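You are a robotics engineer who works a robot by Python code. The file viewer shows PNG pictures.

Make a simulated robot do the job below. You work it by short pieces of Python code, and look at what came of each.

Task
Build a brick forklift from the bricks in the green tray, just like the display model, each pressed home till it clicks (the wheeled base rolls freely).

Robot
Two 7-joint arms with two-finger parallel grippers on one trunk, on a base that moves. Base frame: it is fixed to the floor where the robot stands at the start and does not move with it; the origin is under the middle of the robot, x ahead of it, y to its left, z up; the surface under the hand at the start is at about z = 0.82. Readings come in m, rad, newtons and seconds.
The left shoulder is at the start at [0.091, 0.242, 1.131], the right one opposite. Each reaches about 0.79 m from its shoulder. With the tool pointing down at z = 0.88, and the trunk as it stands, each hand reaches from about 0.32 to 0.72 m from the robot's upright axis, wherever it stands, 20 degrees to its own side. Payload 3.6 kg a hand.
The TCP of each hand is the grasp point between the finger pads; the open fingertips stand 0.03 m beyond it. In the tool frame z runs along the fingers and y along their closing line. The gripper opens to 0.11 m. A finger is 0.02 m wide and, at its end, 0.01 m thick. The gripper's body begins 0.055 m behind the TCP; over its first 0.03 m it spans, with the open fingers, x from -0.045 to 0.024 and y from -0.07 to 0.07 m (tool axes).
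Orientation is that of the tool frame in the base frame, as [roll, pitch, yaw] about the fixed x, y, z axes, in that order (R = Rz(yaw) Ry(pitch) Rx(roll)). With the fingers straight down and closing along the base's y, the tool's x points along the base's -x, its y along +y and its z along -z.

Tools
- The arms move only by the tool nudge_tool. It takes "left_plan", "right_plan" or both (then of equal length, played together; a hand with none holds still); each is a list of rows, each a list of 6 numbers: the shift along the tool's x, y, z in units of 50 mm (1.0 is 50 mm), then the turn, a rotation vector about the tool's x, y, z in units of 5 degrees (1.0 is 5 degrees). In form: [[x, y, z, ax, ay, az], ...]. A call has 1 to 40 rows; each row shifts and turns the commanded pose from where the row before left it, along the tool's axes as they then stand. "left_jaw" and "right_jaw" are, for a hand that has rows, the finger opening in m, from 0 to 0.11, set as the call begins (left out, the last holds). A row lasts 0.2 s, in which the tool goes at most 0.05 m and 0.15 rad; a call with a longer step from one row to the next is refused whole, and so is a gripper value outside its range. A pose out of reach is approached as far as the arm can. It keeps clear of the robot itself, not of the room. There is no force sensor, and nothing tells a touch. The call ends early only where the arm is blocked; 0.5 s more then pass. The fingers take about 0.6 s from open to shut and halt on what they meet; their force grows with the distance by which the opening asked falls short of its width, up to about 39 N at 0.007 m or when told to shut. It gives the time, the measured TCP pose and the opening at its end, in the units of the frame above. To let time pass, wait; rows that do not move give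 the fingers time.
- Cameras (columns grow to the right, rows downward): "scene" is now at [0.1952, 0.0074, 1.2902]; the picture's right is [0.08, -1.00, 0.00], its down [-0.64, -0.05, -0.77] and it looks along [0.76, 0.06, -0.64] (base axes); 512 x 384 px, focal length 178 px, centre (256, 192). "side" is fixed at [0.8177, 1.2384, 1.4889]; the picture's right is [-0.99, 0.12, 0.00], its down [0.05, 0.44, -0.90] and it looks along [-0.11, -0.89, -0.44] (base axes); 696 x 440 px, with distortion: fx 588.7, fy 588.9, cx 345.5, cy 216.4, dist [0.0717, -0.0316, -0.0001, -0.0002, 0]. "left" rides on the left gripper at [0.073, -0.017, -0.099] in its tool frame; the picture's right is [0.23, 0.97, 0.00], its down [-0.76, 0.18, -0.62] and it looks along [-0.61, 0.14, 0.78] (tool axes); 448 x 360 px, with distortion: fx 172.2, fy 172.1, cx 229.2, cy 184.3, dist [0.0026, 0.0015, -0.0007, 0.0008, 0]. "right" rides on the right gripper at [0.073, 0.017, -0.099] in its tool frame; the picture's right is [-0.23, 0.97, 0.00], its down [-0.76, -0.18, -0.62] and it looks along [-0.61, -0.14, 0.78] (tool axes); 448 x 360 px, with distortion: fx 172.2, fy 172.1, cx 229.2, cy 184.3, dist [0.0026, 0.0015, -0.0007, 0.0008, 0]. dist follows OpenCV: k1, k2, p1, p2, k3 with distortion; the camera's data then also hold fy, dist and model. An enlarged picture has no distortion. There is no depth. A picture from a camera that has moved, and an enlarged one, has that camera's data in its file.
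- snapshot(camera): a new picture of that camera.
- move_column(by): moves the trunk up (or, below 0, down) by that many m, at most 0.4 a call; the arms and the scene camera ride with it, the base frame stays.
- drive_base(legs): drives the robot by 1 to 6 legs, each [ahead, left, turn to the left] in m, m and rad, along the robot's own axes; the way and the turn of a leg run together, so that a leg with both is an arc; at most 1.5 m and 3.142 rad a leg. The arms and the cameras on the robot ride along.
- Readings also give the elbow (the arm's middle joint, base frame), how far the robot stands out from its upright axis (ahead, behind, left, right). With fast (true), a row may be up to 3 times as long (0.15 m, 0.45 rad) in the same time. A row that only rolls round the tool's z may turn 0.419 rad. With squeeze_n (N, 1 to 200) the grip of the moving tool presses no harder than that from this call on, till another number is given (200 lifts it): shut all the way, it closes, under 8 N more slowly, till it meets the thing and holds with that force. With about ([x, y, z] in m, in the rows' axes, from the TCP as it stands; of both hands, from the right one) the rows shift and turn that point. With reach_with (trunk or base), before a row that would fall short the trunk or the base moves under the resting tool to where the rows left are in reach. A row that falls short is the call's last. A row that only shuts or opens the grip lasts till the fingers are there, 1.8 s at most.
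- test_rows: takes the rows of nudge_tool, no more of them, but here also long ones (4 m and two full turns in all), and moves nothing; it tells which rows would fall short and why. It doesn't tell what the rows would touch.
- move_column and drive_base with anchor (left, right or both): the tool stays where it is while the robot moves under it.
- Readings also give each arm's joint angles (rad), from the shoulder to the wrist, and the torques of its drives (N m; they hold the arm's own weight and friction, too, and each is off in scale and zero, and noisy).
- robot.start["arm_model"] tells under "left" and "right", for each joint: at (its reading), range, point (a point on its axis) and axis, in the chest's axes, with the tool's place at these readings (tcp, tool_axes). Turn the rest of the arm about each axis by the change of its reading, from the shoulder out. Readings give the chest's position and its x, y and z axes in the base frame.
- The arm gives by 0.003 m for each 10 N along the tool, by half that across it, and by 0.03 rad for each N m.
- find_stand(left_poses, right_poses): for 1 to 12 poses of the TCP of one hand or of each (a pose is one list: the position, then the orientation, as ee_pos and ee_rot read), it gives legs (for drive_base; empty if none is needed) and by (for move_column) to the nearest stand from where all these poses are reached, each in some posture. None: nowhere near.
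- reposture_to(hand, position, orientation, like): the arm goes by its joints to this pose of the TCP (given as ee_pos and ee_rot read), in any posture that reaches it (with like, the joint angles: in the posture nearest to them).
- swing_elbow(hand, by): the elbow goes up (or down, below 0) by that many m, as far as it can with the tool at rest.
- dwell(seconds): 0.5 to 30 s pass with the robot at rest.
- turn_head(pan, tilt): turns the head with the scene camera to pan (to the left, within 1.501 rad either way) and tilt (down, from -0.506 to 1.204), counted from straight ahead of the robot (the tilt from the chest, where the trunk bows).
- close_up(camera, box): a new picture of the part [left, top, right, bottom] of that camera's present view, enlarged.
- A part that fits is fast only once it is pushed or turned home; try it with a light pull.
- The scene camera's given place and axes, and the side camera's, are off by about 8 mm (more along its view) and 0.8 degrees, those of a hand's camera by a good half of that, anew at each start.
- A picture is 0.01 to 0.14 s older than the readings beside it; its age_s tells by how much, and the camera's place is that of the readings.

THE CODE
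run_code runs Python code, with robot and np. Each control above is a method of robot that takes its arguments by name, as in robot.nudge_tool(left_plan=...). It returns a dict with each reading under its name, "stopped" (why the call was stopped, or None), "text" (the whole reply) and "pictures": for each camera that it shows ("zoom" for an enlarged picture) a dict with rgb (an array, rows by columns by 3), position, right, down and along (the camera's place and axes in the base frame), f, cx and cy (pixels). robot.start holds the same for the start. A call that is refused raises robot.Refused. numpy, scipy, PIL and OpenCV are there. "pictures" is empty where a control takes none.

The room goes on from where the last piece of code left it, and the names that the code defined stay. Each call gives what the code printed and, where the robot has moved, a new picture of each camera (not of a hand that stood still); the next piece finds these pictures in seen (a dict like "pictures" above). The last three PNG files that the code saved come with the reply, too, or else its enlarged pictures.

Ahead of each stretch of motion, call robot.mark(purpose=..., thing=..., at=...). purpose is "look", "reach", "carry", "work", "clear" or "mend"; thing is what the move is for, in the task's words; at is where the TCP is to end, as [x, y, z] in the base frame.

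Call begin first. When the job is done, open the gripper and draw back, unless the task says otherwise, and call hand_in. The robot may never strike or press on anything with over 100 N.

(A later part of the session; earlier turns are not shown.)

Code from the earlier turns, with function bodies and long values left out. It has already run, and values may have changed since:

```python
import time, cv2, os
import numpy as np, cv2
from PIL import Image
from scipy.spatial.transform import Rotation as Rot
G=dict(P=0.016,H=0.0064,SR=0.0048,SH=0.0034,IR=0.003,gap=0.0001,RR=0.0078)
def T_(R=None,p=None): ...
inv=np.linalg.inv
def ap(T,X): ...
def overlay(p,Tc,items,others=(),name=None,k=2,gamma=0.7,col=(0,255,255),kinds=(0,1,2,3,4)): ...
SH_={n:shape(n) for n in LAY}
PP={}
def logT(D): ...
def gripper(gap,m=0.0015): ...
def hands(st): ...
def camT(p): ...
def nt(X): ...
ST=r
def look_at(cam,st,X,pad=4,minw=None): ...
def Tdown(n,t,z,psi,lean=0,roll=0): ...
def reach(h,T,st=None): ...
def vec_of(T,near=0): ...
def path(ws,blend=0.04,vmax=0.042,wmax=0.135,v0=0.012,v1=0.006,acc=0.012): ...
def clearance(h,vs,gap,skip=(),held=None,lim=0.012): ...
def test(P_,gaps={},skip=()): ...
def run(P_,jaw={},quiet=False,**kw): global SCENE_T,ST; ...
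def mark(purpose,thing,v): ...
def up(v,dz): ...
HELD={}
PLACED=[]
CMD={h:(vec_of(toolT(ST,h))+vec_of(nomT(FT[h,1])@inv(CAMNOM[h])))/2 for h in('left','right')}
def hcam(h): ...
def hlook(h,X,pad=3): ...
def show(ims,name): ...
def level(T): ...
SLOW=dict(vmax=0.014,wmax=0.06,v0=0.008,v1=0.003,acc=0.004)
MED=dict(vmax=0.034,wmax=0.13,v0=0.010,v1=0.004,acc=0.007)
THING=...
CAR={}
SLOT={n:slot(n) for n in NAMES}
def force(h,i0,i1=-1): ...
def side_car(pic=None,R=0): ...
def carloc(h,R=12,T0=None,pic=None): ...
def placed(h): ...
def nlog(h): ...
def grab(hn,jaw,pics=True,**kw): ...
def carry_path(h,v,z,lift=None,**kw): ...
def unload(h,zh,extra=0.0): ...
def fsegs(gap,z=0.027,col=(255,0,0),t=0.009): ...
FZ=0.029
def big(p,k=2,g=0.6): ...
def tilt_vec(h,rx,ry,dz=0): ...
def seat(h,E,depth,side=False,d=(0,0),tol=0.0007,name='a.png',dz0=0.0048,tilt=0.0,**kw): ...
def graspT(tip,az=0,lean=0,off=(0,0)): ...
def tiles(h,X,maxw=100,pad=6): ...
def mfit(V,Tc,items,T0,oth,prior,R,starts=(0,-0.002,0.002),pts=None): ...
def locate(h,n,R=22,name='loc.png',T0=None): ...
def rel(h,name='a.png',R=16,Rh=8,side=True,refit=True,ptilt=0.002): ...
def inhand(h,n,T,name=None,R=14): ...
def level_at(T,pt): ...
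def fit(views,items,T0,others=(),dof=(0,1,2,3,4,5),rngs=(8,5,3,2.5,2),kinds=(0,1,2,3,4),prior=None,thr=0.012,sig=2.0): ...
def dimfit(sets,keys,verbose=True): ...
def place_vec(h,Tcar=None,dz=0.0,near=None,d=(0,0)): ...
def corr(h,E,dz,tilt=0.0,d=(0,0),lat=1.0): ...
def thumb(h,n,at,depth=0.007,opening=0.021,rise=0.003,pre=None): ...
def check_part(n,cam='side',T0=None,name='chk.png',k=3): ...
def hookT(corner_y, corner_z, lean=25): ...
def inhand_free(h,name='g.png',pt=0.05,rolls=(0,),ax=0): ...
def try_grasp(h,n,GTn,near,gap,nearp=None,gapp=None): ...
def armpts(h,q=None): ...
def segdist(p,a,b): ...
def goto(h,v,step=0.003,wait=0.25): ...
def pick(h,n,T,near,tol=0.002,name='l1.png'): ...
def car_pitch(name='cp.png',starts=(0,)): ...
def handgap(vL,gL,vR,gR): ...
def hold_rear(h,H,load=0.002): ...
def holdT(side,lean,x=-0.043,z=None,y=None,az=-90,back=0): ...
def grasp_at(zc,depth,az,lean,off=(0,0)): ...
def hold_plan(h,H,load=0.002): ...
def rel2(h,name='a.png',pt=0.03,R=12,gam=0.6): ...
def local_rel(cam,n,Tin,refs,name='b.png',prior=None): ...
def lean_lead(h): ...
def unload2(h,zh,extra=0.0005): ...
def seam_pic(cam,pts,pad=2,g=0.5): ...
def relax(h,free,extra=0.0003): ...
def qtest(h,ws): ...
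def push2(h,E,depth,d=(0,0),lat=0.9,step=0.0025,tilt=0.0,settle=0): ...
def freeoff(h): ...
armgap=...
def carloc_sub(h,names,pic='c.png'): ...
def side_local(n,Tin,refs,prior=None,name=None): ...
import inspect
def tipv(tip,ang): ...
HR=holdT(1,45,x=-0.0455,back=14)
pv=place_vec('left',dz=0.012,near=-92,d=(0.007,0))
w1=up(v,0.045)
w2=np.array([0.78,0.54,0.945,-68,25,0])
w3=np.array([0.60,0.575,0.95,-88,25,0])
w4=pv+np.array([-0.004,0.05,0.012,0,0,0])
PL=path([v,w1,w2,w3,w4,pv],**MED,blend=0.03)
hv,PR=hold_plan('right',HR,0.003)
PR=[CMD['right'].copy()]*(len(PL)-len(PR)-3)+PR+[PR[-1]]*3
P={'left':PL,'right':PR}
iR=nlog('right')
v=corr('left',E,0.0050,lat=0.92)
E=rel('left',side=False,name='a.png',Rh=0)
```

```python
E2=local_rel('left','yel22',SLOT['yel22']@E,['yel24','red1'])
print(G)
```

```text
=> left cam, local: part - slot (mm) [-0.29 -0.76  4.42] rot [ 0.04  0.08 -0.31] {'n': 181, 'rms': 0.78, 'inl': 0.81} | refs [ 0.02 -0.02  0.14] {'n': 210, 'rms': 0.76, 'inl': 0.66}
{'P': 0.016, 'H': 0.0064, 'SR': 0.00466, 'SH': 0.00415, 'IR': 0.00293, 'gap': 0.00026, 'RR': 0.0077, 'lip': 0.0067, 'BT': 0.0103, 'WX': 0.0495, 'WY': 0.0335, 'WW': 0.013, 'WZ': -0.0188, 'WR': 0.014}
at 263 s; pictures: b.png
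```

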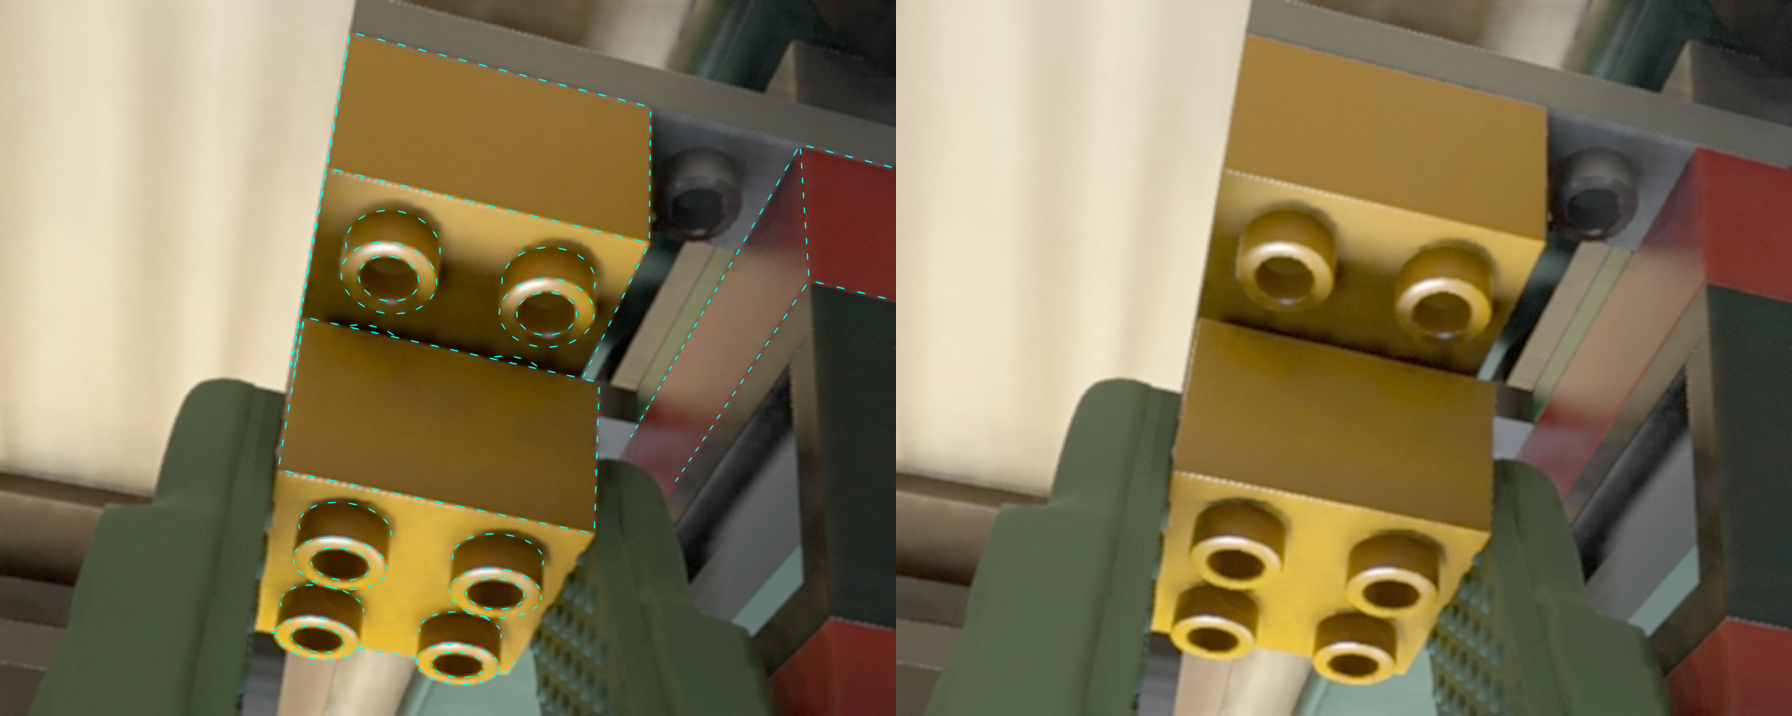

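```python
freeL=freeoff('left');print(freeL)
zh=push2('left',E2,-0.005,settle=1)
time.sleep(0.2)
E=rel('left',side=False,name='a.png',Rh=0)
E2=local_rel('left','yel22',SLOT['yel22']@E,['yel24','red1'])
```

```text
[-0.65232301 -0.05541758  0.15571031]
left t=264.0 at [539.6 448.6 914.5] [-91.6   25.21  -0.32] meas-cmd [-0.26  1.58  4.67] [ 0.1   0.2  -0.28] gap 0.0305 q [1.703, 1.161, -1.688, 2.416, 1.93, -1.251, -0.058] tq [6.81, -1.0, 3.59, 0.26, -0.18, -0.07, 0.13]
force [-2.1  4.5  8.9]
 car in left (-10, -3) {'n': 2426, 'rms': 0.78, 'inl': 0.65} vs map: d [ 1.64  1.73 -4.97] rot [-0.12 -0.22 -0.07]
 held yel22 0 {'n': 169, 'rms': 0.62, 'inl': 0.75} moved in the grip [ 0.04 -0.16  0.09] [-0.02 -0.    0.08] tip above its foot 6.5
 => hand cam: part - slot (mm) [-0.    0.29 -0.16] rot (deg) [0.1  0.22 0.24]
 => left cam, local: part - slot (mm) [-0.04  0.27 -0.12] rot [0.1  0.2  0.24] {'n': 174, 'rms': 0.64, 'inl': 0.77} | refs [-0.02  0.01 -0.01] {'n': 197, 'rms': 0.86, 'inl': 0.59}
at 264 s; pictures: scene, left, side, a.png, b.png
```

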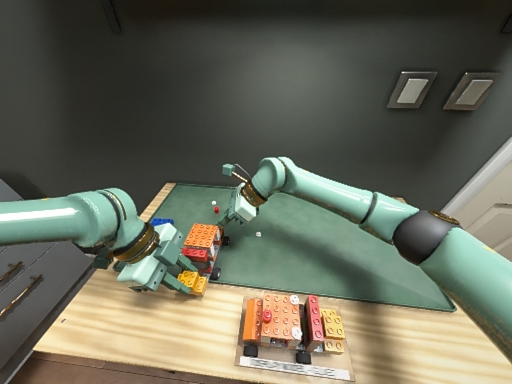

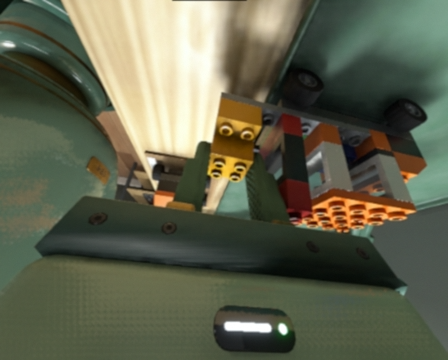

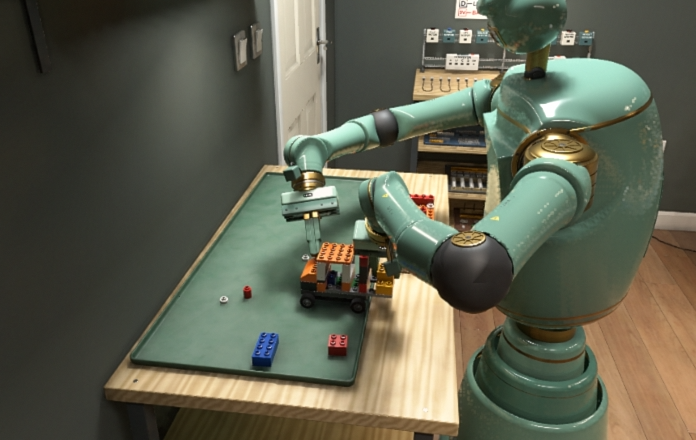

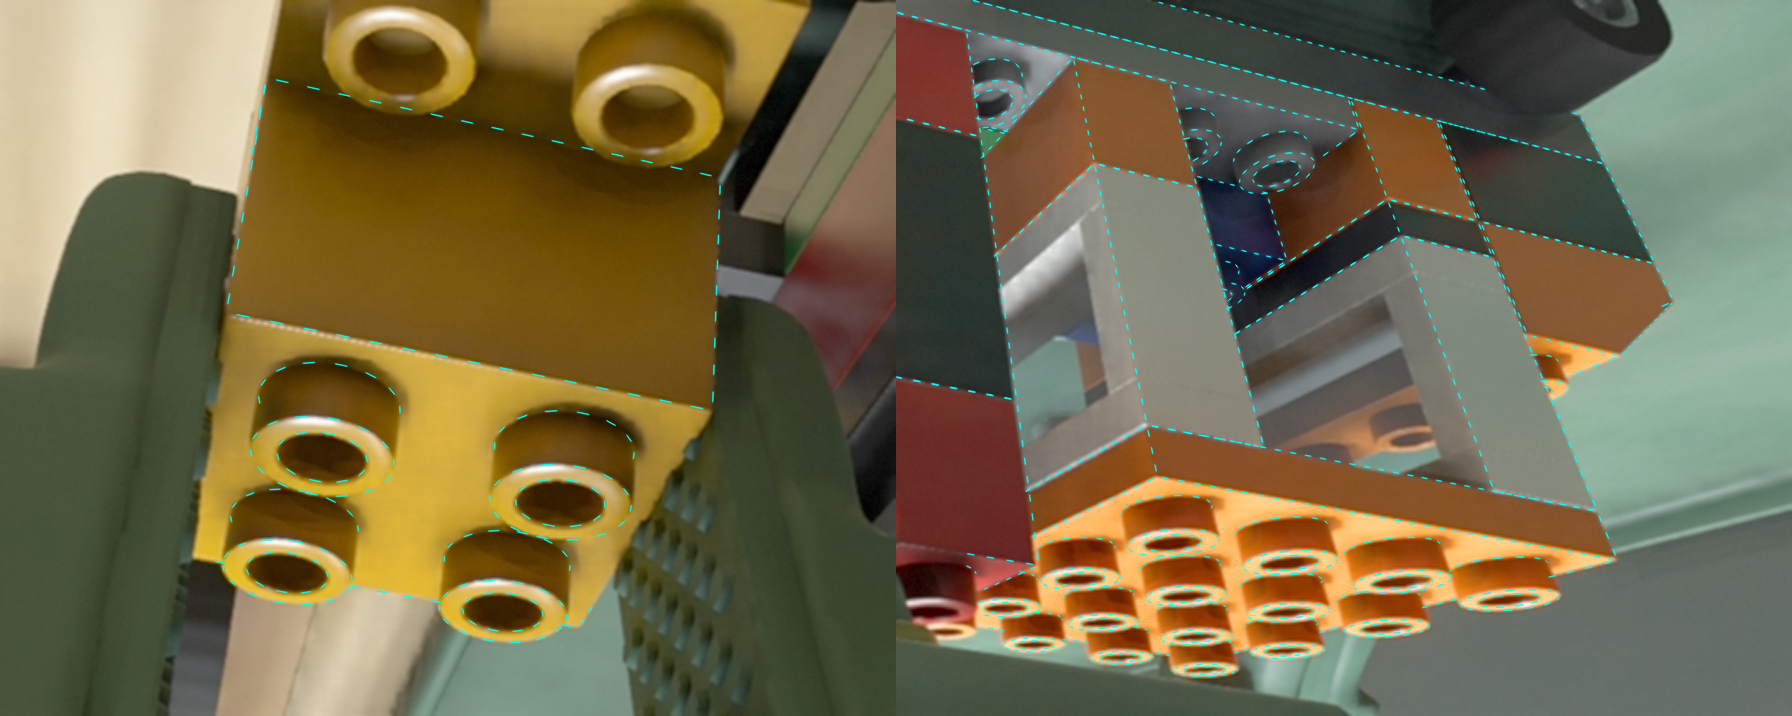

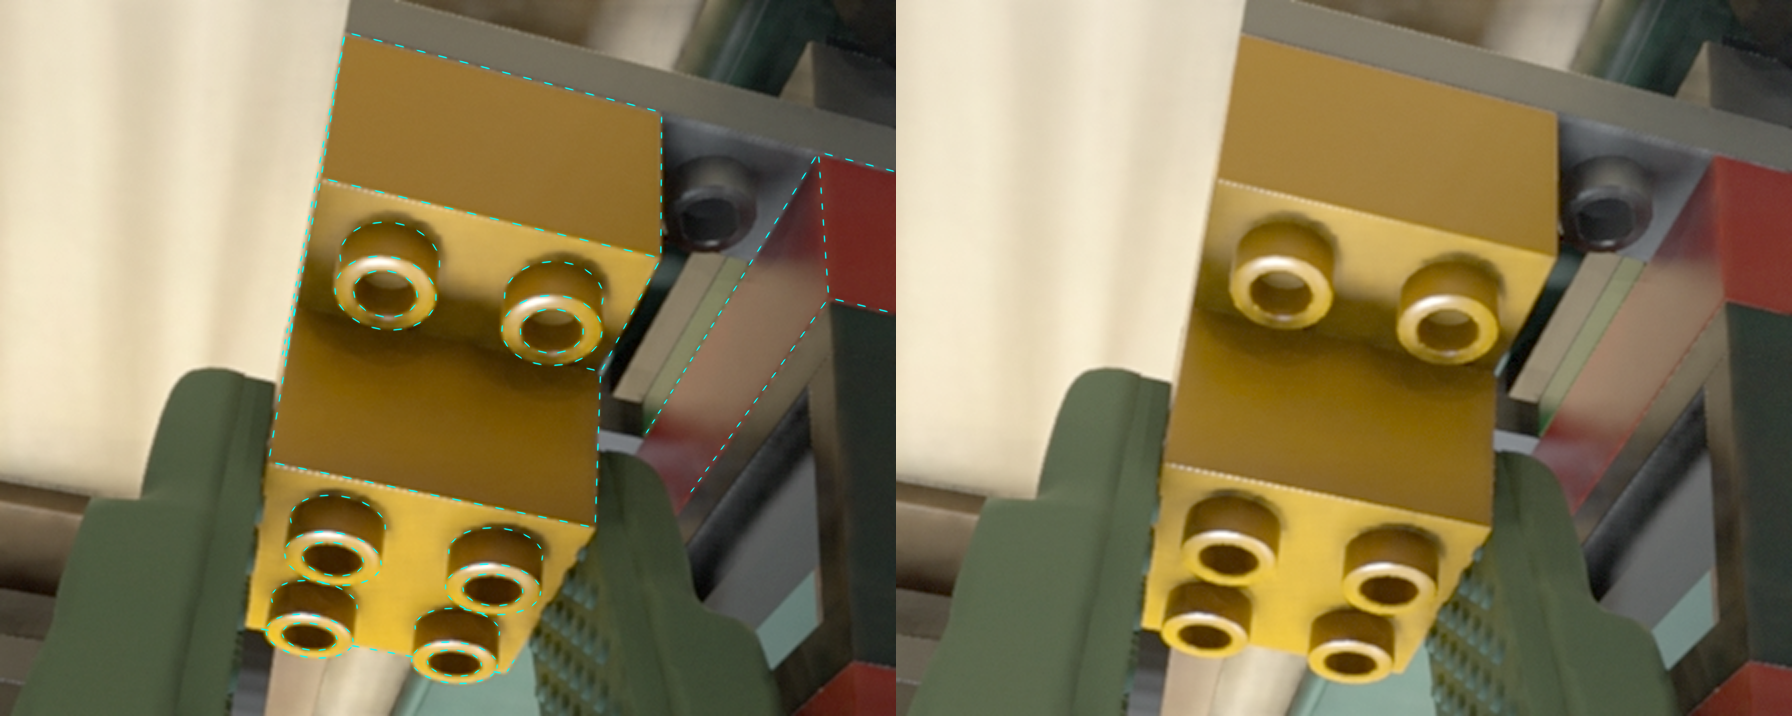

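```python
SLOT['wr1'][1,3]=0.024;SLOT['wr2'][1,3]=-0.024
print(FZ,{n:np.round(nt(PP[n][:3,3]),4) for n in['wr1','wr2','redr']})
def roundv(T,psi,tip,lean=0,off=0.003):
    """pose vector that holds the round part at T: part's axis 'off' toward the camera side of the finger axis, fingertip centre 'tip' above its foot"""
    v=np.r_[0,0,0,psi,lean,0];Tt=Tdown(*v);R=Tt[:3,:3];xh=R[:,0].copy();xh[2]=0;xh/=np.linalg.norm(xh)
    Tt[:3,3]=T[:3,3]+[0,0,tip]-off*xh-R@np.array([0,0,FZ]);return vec_of(Tt,psi)
for h,n,tip,gap in[('right','wr1',0.007,0.022),('left','wr2',0.007,0.022),('left','redr',0.008,0.028)]:
    for psi in(-92,-60,-30,-2):
        g=roundv(PP[n],psi,tip);pv=roundv(PP['base']@SLOT[n],psi,tip)
        print(h,n,psi,'\n  ',reach(h,Tdown(*g)),clearance(h,[g],gap,skip=(n,),lim=0.02),'\n  ',reach(h,Tdown(*pv)),clearance(h,[pv],gap-0.008,lim=0.02))
```

```text
0.029 {'wr1': array([0.725, 0.302, 0.824]), 'wr2': array([0.851, 0.481, 0.824]), 'redr': array([0.81 , 0.458, 0.824])}
right wr1 -92 
   err 0.000 q=[ 1.74  0.05 -1.81  1.24 -2.    1.59 -0.8 ] elbow z 1.12 {'tray': (7.0, 'finger', 0.0)} 
   err 0.000 q=[ 1.94 -0.19 -1.7   1.37 -1.91  1.75 -0.51] elbow z 1.18 {'base': (2.9, 'finger', 0.0)}
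right wr1 -60 
   err 0.000 q=[ 1.75  0.05 -1.83  1.23 -1.96  1.57 -1.36] elbow z 1.12 {'tray': (7.0, 'finger', 0.0)} 
   err 0.000 q=[ 1.96 -0.2  -1.72  1.36 -1.87  1.72 -1.07] elbow z 1.19 {'base': (2.9, 'finger', 0.0)}
right wr1 -30 
   err 0.000 q=[ 1.76  0.04 -1.85  1.22 -1.94  1.56 -1.88] elbow z 1.12 {'tray': (7.0, 'finger', 0.0)} 
   err 0.000 q=[ 1.97 -0.21 -1.73  1.35 -1.85  1.7  -1.59] elbow z 1.19 {'base': (2.9, 'finger', 0.0)}
right wr1 -2 
   err 0.000 q=[ 1.77  0.03 -1.86  1.22 -1.92  1.55 -2.37] elbow z 1.12 {'tray': (7.0, 'finger', 0.0)} 
   err 0.000 q=[ 1.98 -0.21 -1.74  1.34 -1.83  1.69 -2.08] elbow z 1.19 {'base': (2.9, 'finger', 0.0)}
left wr2 -92 
   err 0.000 q=[ 1.67  0.27 -1.71  0.74  2.13 -1.67 -0.66] elbow z 1.10 {'tray': (7.0, 'finger', 0.0), 'redr': (15.2, 'finger', 0.0)} 
   err 0.000 q=[ 2.01  0.81 -1.79  2.13  2.23 -1.74  0.2 ] elbow z 1.18 {'base': (2.9, 'finger', 0.0)}
left wr2 -60 
   err 0.000 q=[ 1.69  0.26 -1.77  0.72  2.18 -1.64 -0.12] elbow z 1.10 {'tray': (7.0, 'finger', 0.0), 'redr': (18.7, 'finger', 0.0)} 
   err 0.000 q=[ 2.06  0.8  -1.84  2.12  2.23 -1.7   0.73] elbow z 1.19 {'base': (2.9, 'finger', 0.0)}
left wr2 -30 
   err 0.000 q=[ 1.71  0.25 -1.82  0.7   2.22 -1.62  0.38] elbow z 1.11 {'tray': (7.0, 'finger', 0.0), 'redr': (18.7, 'finger', 0.0)} 
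   err 0.000 q=[ 2.1   0.79 -1.89  2.12  2.23 -1.66  1.23] elbow z 1.20 {'base': (2.9, 'finger', 0.0)}
left wr2 -2 
   err 0.000 q=[ 1.72  0.25 -1.86  0.7   2.25 -1.6   0.86] elbow z 1.11 {'tray': (7.0, 'finger', 0.0)} 
   err 0.000 q=[ 2.13  0.79 -1.93  2.12  2.23 -1.63  1.7 ] elbow z 1.21 {'base': (2.9, 'finger', 0.0)}
left redr -92 
   err 0.000 q=[ 1.7   0.39 -1.75  1.1   2.1  -1.63 -0.43] elbow z 1.11 {'tray': (8.0, 'finger', 0.0), 'wr2': (16.6, 'finger', 0.0)} 
   err 0.000 q=[ 1.99  0.69 -1.78  1.92  2.25 -1.74  0.11] elbow z 1.18 {'base': (3.9, 'finger', 0.0)}
left redr -60 
   err 0.000 q=[ 1.73  0.38 -1.81  1.09  2.13 -1.59  0.1 ] elbow z 1.12 {'tray': (8.0, 'finger', 0.0), 'wr2': (15.8, 'finger', 0.0)} 
   err 0.000 q=[ 2.04  0.68 -1.84  1.91  2.25 -1.69  0.64] elbow z 1.20 {'base': (3.9, 'finger', 0.0)}
left redr -30 
   err 0.000 q=[ 1.76  0.38 -1.85  1.08  2.16 -1.56  0.6 ] elbow z 1.12 {'tray': (8.0, 'finger', 0.0), 'wr2': (12.7, 'finger', 0.0)} 
   err 0.000 q=[ 2.08  0.67 -1.89  1.91  2.25 -1.65  1.13] elbow z 1.20 {'base': (3.9, 'finger', 0.0)}
left redr -2 
   err 0.000 q=[ 1.77  0.37 -1.89  1.08  2.18 -1.54  1.08] elbow z 1.13 {'tray': (8.0, 'finger', 0.0), 'wr2': (19.7, 'finger', 0.0)} 
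   err 0.000 q=[ 2.11  0.67 -1.93  1.91  2.26 -1.61  1.59] elbow z 1.21 {'base': (3.9, 'finger', 0.0)}
at 264 s; pictures: none, as the robot has not moved
```

```python
mark('clear',THING['yel22'],zh)
relax('left',freeL)
placed('left')
v=CMD['left'].copy();Tt=Tdown(*v)
def along(v,d):
    T=Tdown(*v);T[:3,3]-=d*T[:3,2];return vec_of(T,v[3])
f=np.array([-0.0008,0,0,0,0,0]);v1=v+f;v2=along(v1,0.022);v3=along(v1,0.040)+np.array([-0.006,0.004,0,0,0,0])
PL=[v+0.5*f,v1,v1]+path([v1,v2,v3],**SLOW,blend=0.004)
r=CMD['right'].copy();r1=up(r,0.007);r2=r+np.array([0.006,-0.008,0.018,0,0,0])
PR=path([r,r1,r2],**SLOW,blend=0.003);PR=[r]*(len(PL)-len(PR))+PR
print(len(PL),len(path([r,r1,r2],**SLOW,blend=0.003)))
P={'left':PL,'right':PR};print(test(P,{'left':0.035,'right':0.0}))
for w in PL: print(clearance('left',[w],0.035,skip=('yel22',)))
```

```text
8 3
rows 8 every row is in reach
 clear left {'base': (-0.6, 'finger', 3.5)}
 clear right {'base': (-2.0, 'finger', 0.0)}
True
{'base': (-0.1, 'finger', 0.0)}
{'base': (-0.5, 'finger', 0.0)}
{'base': (-0.5, 'finger', 0.0)}
{'base': (-0.5, 'finger', 0.0)}
{'base': (1.8, 'finger', 0.0)}
{'base': (5.8, 'finger', 0.0)}
{'base': (9.9, 'finger', 0.0)}
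{}
at 265 s; pictures: scene, side
```

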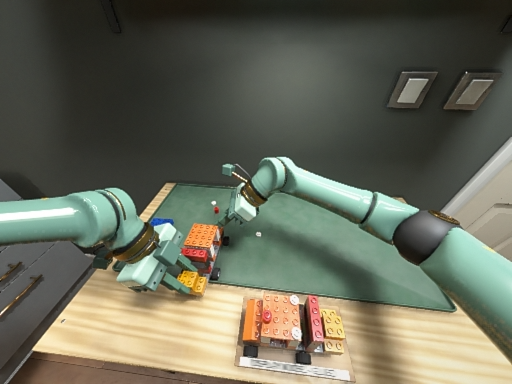

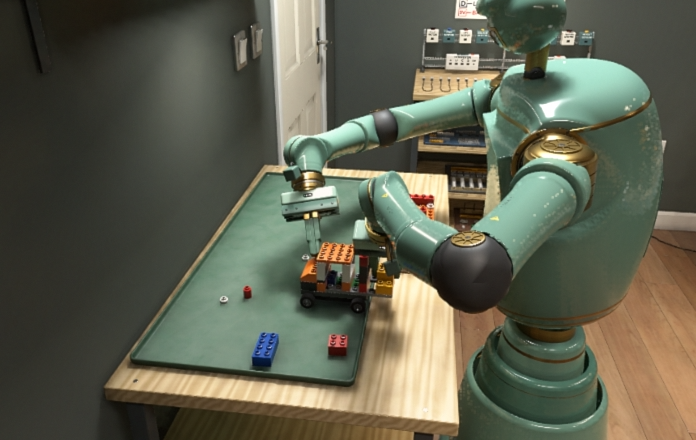

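```python
mark('clear',THING['yel22'],v3)
run(P,{'left':0.0355});time.sleep(0.2)
carloc('left')
E2=local_rel('left','yel22',SLOT['yel22'],['yel24','red1'])
carloc('right')
Tw1=PP['wr1']
```

```text
left t=267.2 at [533.8 470.1 951.5] [-9.143e+01  2.510e+01 -9.000e-02] meas-cmd [-0.09  0.59  0.61] [ 0.27  0.09 -0.05] gap 0.0352 q [1.794, 1.257, -1.632, 2.447, 2.121, -1.351, -0.091] tq [7.94, -0.97, 5.4, -0.23, 0.07, 0.28, 0.07]
right t=267.2 at [692.5 388.3 939.3] [-91.89 -45.09  13.56] meas-cmd [ 2.17 -1.18 -1.51] [-0.43 -0.21  0.04] gap 0.0 q [1.475, 0.19, -1.335, 1.368, -1.672, 1.276, -0.963] tq [16.12, -0.78, 5.92, 1.95, 0.53, -0.26, -0.14]
 car in left (-8, 3) {'n': 2696, 'rms': 0.79, 'inl': 0.66} vs map: d [ 1.56  0.27 -0.94] rot [-0.1  -0.17 -0.27]
 => left cam, local: part - slot (mm) [-0.03  0.01 -0.02] rot [-0.01  0.26  0.06] {'n': 210, 'rms': 0.58, 'inl': 0.79} | refs [ 0.03  0.05 -0.1 ] {'n': 218, 'rms': 0.91, 'inl': 0.55}
 car in right (-11, -1) {'n': 2089, 'rms': 0.69, 'inl': 0.74} vs map: d [ 3.82 -0.43  1.43] rot [0.26 0.08 0.24]
at 267 s; pictures: scene, right, left, side, b.png
```

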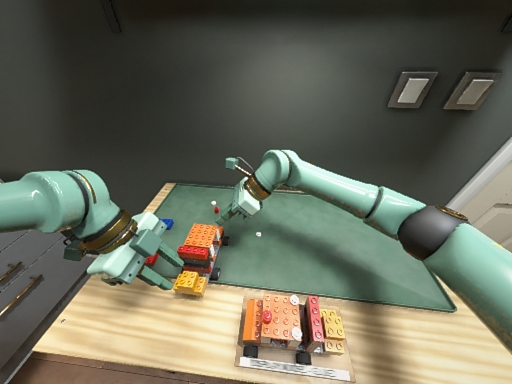

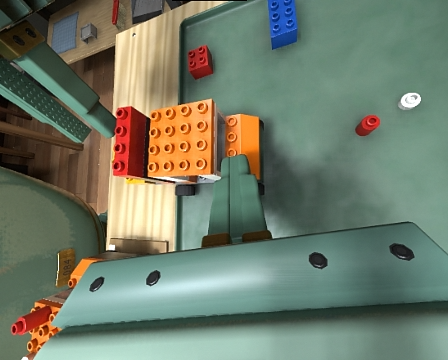

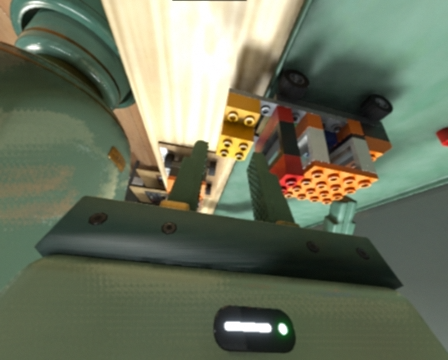

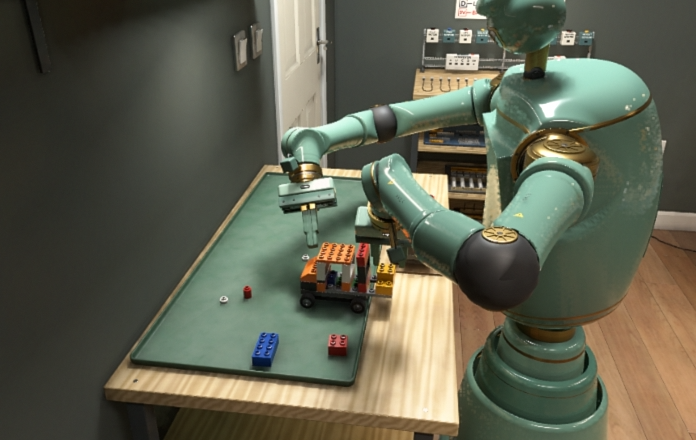

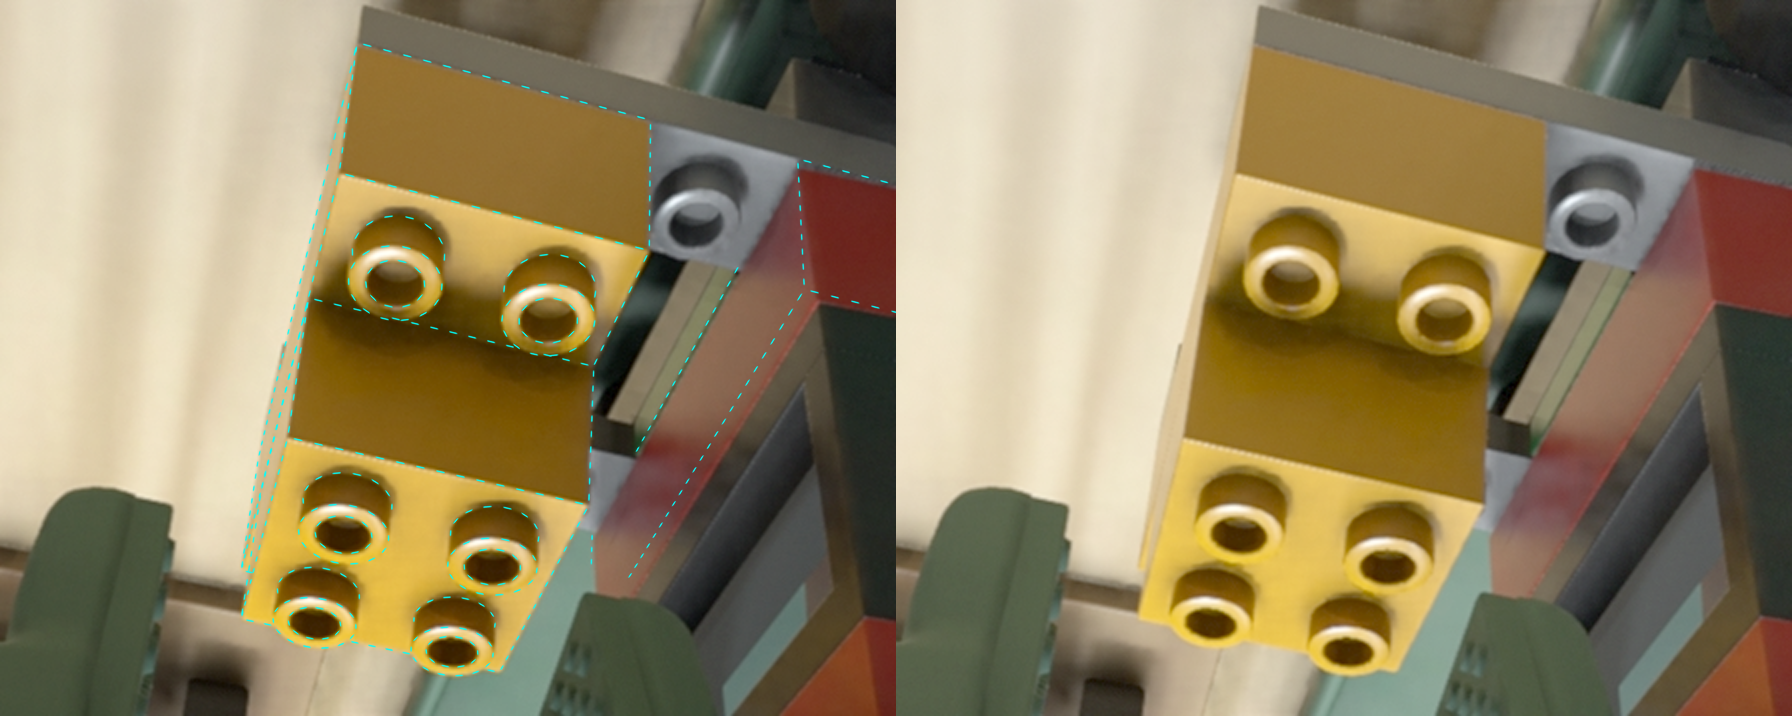

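```python
X=np.array([[0.064,-0.032,0.0064],[0.048,-0.032,0.0064],[0.064,-0.032,0.0256],[0.048,-0.032,0.0256],[0.07,-0.032,0.0],[0.04,-0.032,0.0]])
p=hlook('left',ap(CAR['left'],X),5);Image.fromarray(big(p,2)).save('m1.png')
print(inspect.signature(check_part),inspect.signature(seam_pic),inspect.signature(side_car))
p=look_at('side',ST,ap(PP['base'],np.array([[0.03,-0.032,-0.005],[0.11,-0.032,0.09],[0.03,0.032,0.09]])));Image.fromarray(big(p,2)).save('m2.png')
for n in['red1','bw','red2']:
    local_rel('left',n,SLOT[n],['yel24','or2','ww2'],name=None,prior=[0.001,0.001,0.001,0.02,0.02,0.01])
```

```text
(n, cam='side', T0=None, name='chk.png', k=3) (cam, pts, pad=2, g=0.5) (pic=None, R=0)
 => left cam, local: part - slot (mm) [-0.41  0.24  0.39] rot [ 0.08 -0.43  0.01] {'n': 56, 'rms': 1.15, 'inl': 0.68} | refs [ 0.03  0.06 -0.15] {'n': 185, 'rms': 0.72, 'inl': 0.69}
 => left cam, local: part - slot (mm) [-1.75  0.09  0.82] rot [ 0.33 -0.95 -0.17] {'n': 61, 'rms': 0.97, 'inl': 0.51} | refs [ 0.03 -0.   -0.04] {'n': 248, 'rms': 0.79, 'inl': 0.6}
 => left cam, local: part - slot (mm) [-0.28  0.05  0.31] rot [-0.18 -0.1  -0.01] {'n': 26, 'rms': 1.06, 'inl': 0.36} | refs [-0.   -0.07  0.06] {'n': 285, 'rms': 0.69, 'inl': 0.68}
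at 267 s; pictures: m1.png, m2.png
```

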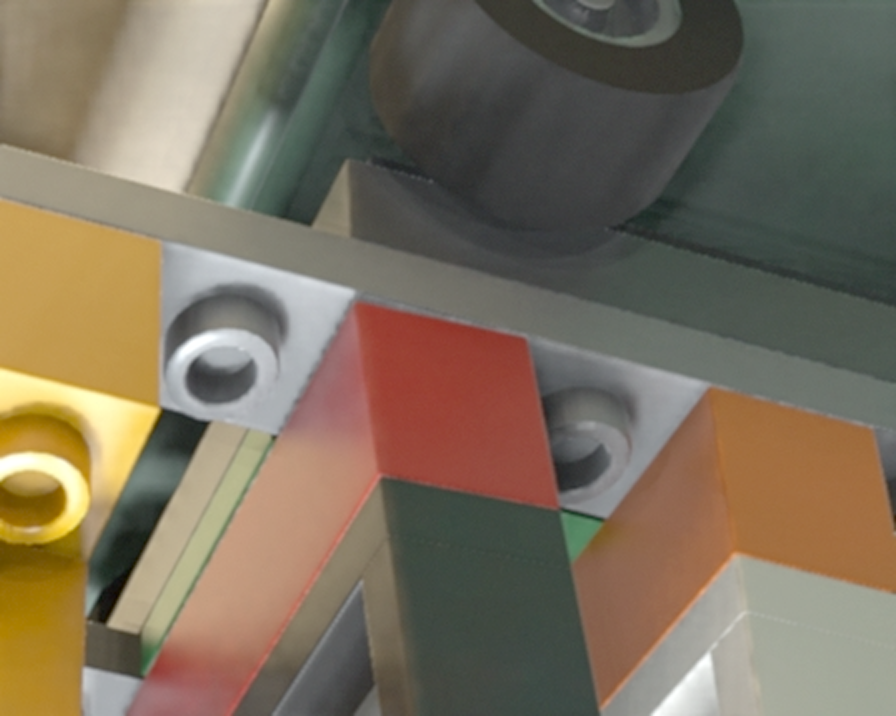

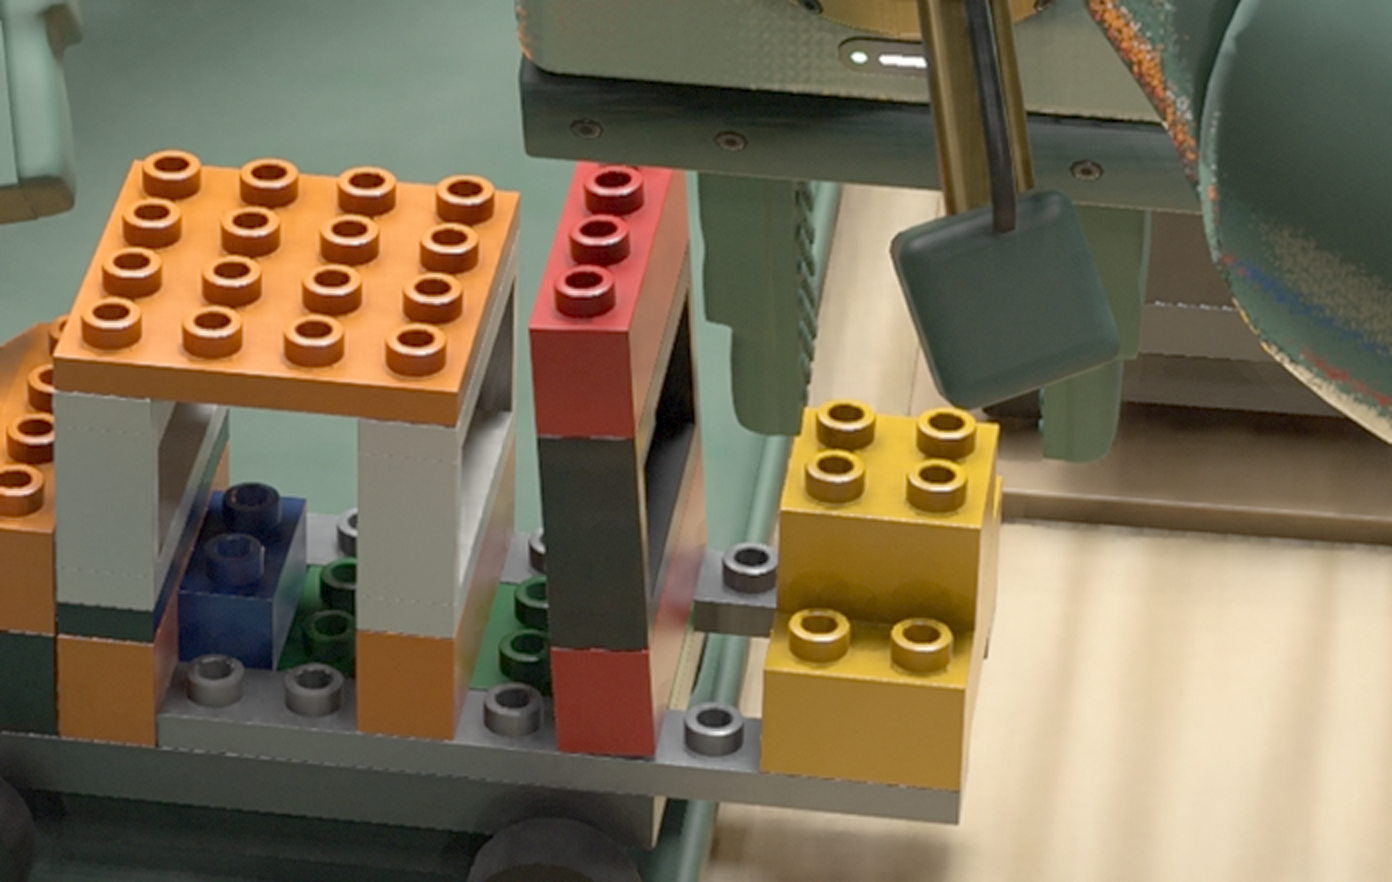

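```python
MAST=['red1','bw','red2']
def mast_fit(cam,a0=(-3,),name=None,refs=('or2','ww2','yel24','yel22','roof','ww1','or1','greyL')):
    hs=hands(ST) if cam=='side' else [(gripper(ST[k+'_finger_gap'],0.0008),CAR[cam]@inv(CAR.get(k,PP['base']))@Tdown(*CMD[k])) for k in CMD]
    T0=PP['base'] if cam=='side' else CAR[cam]
    X=ap(T0,np.array([[x,y,z] for x in(0.012,0.10) for y in(-0.032,0.032) for z in(0.0,0.088)]))
    if cam=='side': p=look_at('side',ST,X);V=[(p,camT(p))]
    else: V=[(p,hcam(cam)) for p in tiles(cam,X,pad=4)]
    it=[(SH_[m],SLOT[m]) for m in refs];rest=[(SH_[m],SLOT[m]) for m in PLACED if m not in refs and m not in MAST]+[(SH_['base'],np.eye(4))]
    H=T_(None,[0.048,0,0.0064]);mi=[(SH_[m],inv(H)@SLOT[m]) for m in MAST]
    Ry=lambda a:T_(Rot.from_euler('y',np.radians(a)).as_matrix(),[0,0,0])
    T,info=fit(V,it,T0,hs+[(s,T0@t) for s,t in rest]+[(s,T0@H@Ry(a0[0])@t) for s,t in mi],rngs=(8,5,3,2),prior=[0.003,0.003,0.0006,0.002,0.004,0.01])
    o2=hs+[(s,T@t) for s,t in it+rest];best=None
    for a in a0:
        T1,i2=fit(V,mi,T@H@Ry(a),o2,rngs=(8,5,3,2),prior=[0.0005,0.0001,0.0005,0.003,0.03,0.002]);E=inv(T@H)@T1
        print(cam,'mast: foot',np.round(E[:3,3]*1000,2),'rot',np.round(np.degrees(logT(E)[3:]),2),'top dx %.2f'%((ap(E,np.array([[0.008,0,0.0768]]))[0,0]-0.008)*1000),i2,info)
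        if best is None or i2['inl']>best[1]['inl']: best=(T1,i2,E)
    if name: show([overlay(p,Tc,[(s,best[0]@t) for s,t in mi]+[(s,T@t) for s,t in it],hs+[(s,T@t) for s,t in rest],k=2) for p,Tc in V[:4]],name)
    return best[2]
Em=mast_fit('side',(-3,-2),name='ms.png')
Em2=mast_fit('left',(-3,),name='ml.png')
```

```text
side mast: foot [ 0.13  0.   -0.06] rot [ 0.01 -4.38 -0.02] top dx -5.76 {'n': 378, 'rms': 0.61, 'inl': 0.75} {'n': 1515, 'rms': 0.54, 'inl': 0.86}
side mast: foot [-0.26  0.    0.11] rot [ 0.   -2.25 -0.01] top dx -3.29 {'n': 284, 'rms': 1.01, 'inl': 0.41} {'n': 1515, 'rms': 0.54, 'inl': 0.86}
left mast: foot [-0.05  0.06  0.13] rot [ 0.1  -4.11  0.04] top dx -5.57 {'n': 305, 'rms': 0.65, 'inl': 0.75} {'n': 1033, 'rms': 0.63, 'inl': 0.76}
at 267 s; pictures: ms.png, ml.png
```

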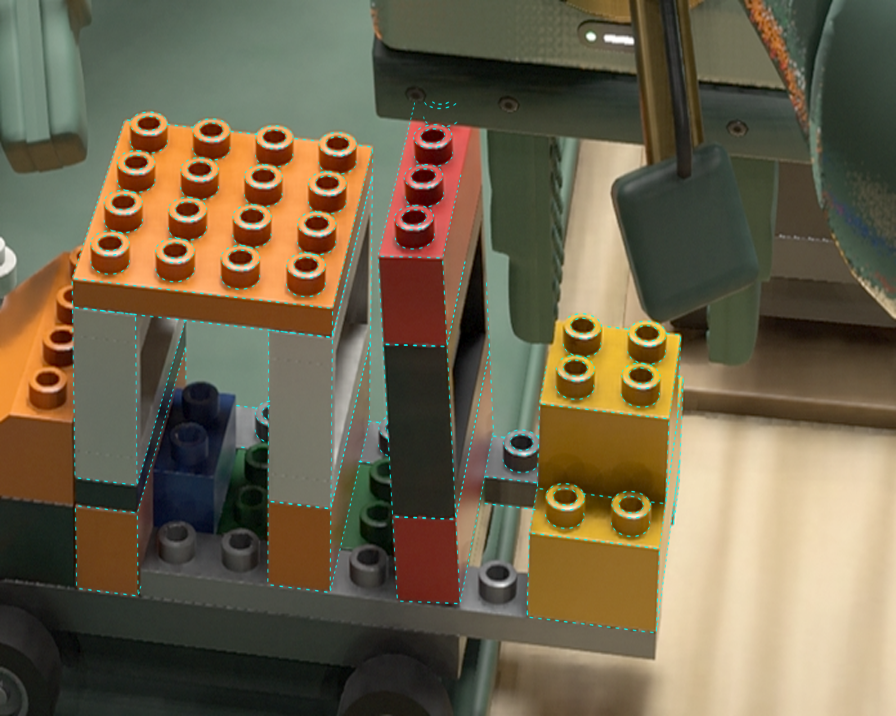

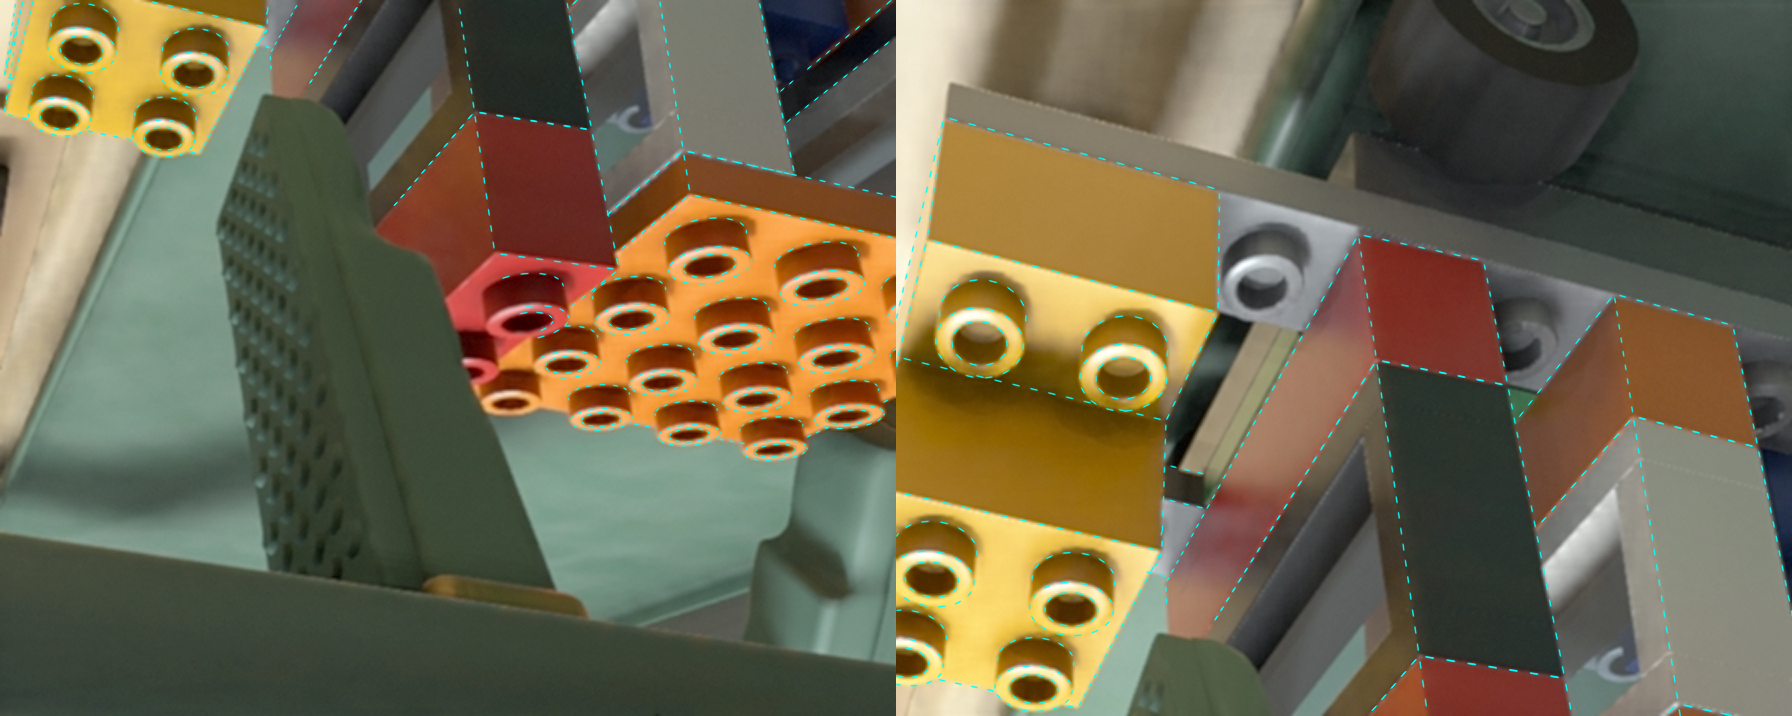

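```python
SL0={m:SLOT[m].copy() for m in MAST}
Hm=T_(None,[0.048,0,0.0064])
def set_mast(a):
    D=Hm@T_(Rot.from_euler('y',np.radians(a)).as_matrix(),[0,0,0])@inv(Hm)
    for m in MAST: SLOT[m]=D@SL0[m]
set_mast(-4.3)
carloc('left')
GM=grasp_at(0.016,0.0115,-90,10)   # on red2: lowest fingertip corner 11.5 mm above its foot
gm=vec_of(level(CAR['left'])@SL0['red2']@GM,-92);print(np.round(gm,4),reach('left',Tdown(*gm)),'tip',np.round((SL0['red2']@GM@[0,0,FZ,1])[:3]*1000,1))
v=CMD['left'].copy();hovm=up(gm,0.018)+np.array([0.001,0,0,0,0,0])
w1=v+np.array([-0.001,0,0.030,0,-3,0]);w2=up(hovm,0.004)+np.array([-0.012,0.004,0,0,2,0])
PL=path([v,w1,w2,hovm],**SLOW,blend=0.012)
hv,PR=hold_plan('right',HR,0.003);PR=[CMD['right'].copy()]*(len(PL)-len(PR)-1)+PR+[PR[-1]]
for a,b in zip(PL,PR): print(np.round((inv(CAR['left'])@Tdown(*a)@[0,0,FZ,1])[:3]*1000),clearance('left',[a],0.0355,lim=0.03),handgap(a,0.0355,b,0.0))
print(handgap(gm,0.0355,PR[-1],0.0),armgap(gm,0.0355,'left','right'))
P={'left':PL,'right':PR};print(test(P,{'left':0.0355,'right':0.0}))
```

```text
car in left (-8, 3) {'n': 2860, 'rms': 0.72, 'inl': 0.71} vs map: d [ 1.47  0.33 -0.95] rot [-0.04 -0.04 -0.16]
[  0.58     0.442    0.961  -91.9837  10.      -0.    ] err 0.000 q=[ 1.94  0.91 -1.7   2.27  2.18 -1.6   0.19] elbow z 1.16 tip [56.   0.5 77.1]
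[103. -19.  78.] {'base': (14.2, 'finger', 0.0)} (120, 'body', 'body')
[104. -19.  90.] {'base': (14.6, 'finger', 0.0)} (121, 'body', 'body')
[ 97. -16.  98.] {'base': (13.2, 'finger', 0.0)} (114, 'body', 'body')
[ 87. -11.  99.] {'base': (8.0, 'finger', 0.0)} (98, 'body', 'body')
[76. -6. 99.] {'base': (8.8, 'finger', 0.0)} (86, 'finger', 'body')
[66. -2. 98.] {'base': (8.6, 'finger', 0.0)} (76, 'finger', 'body')
[59. -0. 96.] {'base': (10.9, 'finger', 0.0)} (71, 'finger', 'body')
[55.  0. 95.] {'base': (13.4, 'finger', 0.0)} (68, 'finger', 'body')
(65, 'body', 'body') 0.198
rows 8 every row is in reach
 clear left {'base': (8.0, 'finger', 3.0)}
 clear right {'base': (-2.0, 'finger', 7.0)}
True
at 267 s; pictures: scene, side, 1039_zoom.png, 1040_zoom.png, 1041_zoom.png
```

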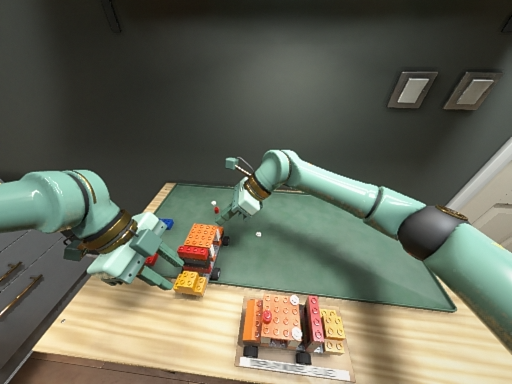

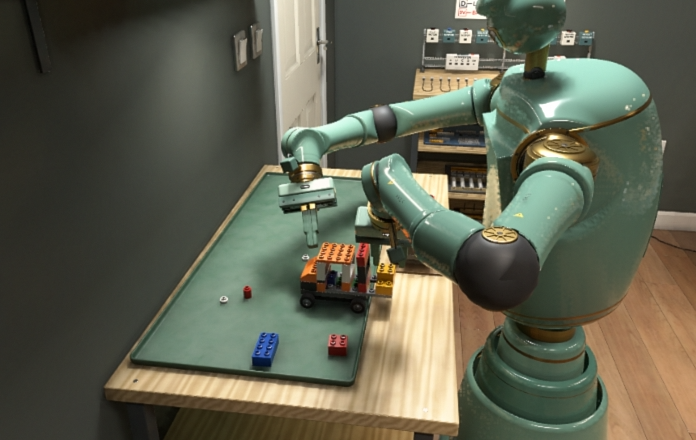

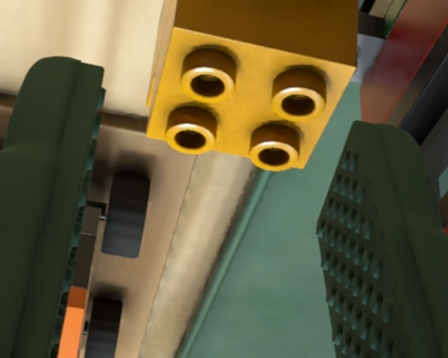

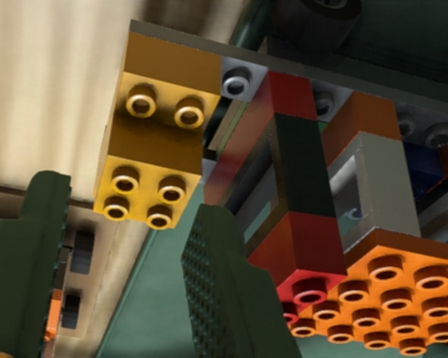

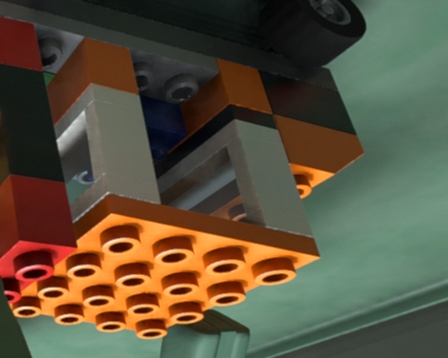

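```python
mark('mend',THING['red2'],gm);iR=nlog('right')
run(P);time.sleep(0.3);print('hold force',force('right',iR))
carloc('left')
print('tip',np.round((inv(CAR['left'])@Tdown(*CMD['left'])@[0,0,FZ,1])[:3]*1000,2))
Em=mast_fit('side',(-4.3,),name='ms.png')
```

```text
left t=269.3 at [581.7 442.7 981. ] [-9.183e+01  9.910e+00  9.000e-02] meas-cmd [0.64 0.75 2.  ] [ 0.15 -0.09  0.09] gap 0.0352 q [2.023, 0.913, -1.714, 2.264, 2.255, -1.614, 0.185] tq [11.61, -1.44, 5.72, -1.12, 0.01, 0.01, 0.15]
right t=269.3 at [685.9 395.  924.2] [-91.72 -45.49  13.38] meas-cmd [ 1.3  -2.71  1.33] [-0.26 -0.61 -0.13] gap 0.0 q [1.452, 0.176, -1.344, 1.374, -1.686, 1.244, -0.948] tq [12.15, -0.08, 2.42, 0.82, -0.48, 0.16, -0.15]
hold force [-0.2 -1.   9.4]
 car in left (-9, -3) {'n': 3086, 'rms': 0.72, 'inl': 0.73} vs map: d [ 2.3   1.7  -0.59] rot [ 0.2   0.07 -0.04]
tip [54.05 -0.7  94.87]
side mast: foot [ 0.66 -0.01 -0.37] rot [ 0.05 -5.4   0.02] top dx -6.60 {'n': 256, 'rms': 1.04, 'inl': 0.32} {'n': 1401, 'rms': 0.52, 'inl': 0.85}
at 269 s; pictures: scene, right, left, side, ms.png
```

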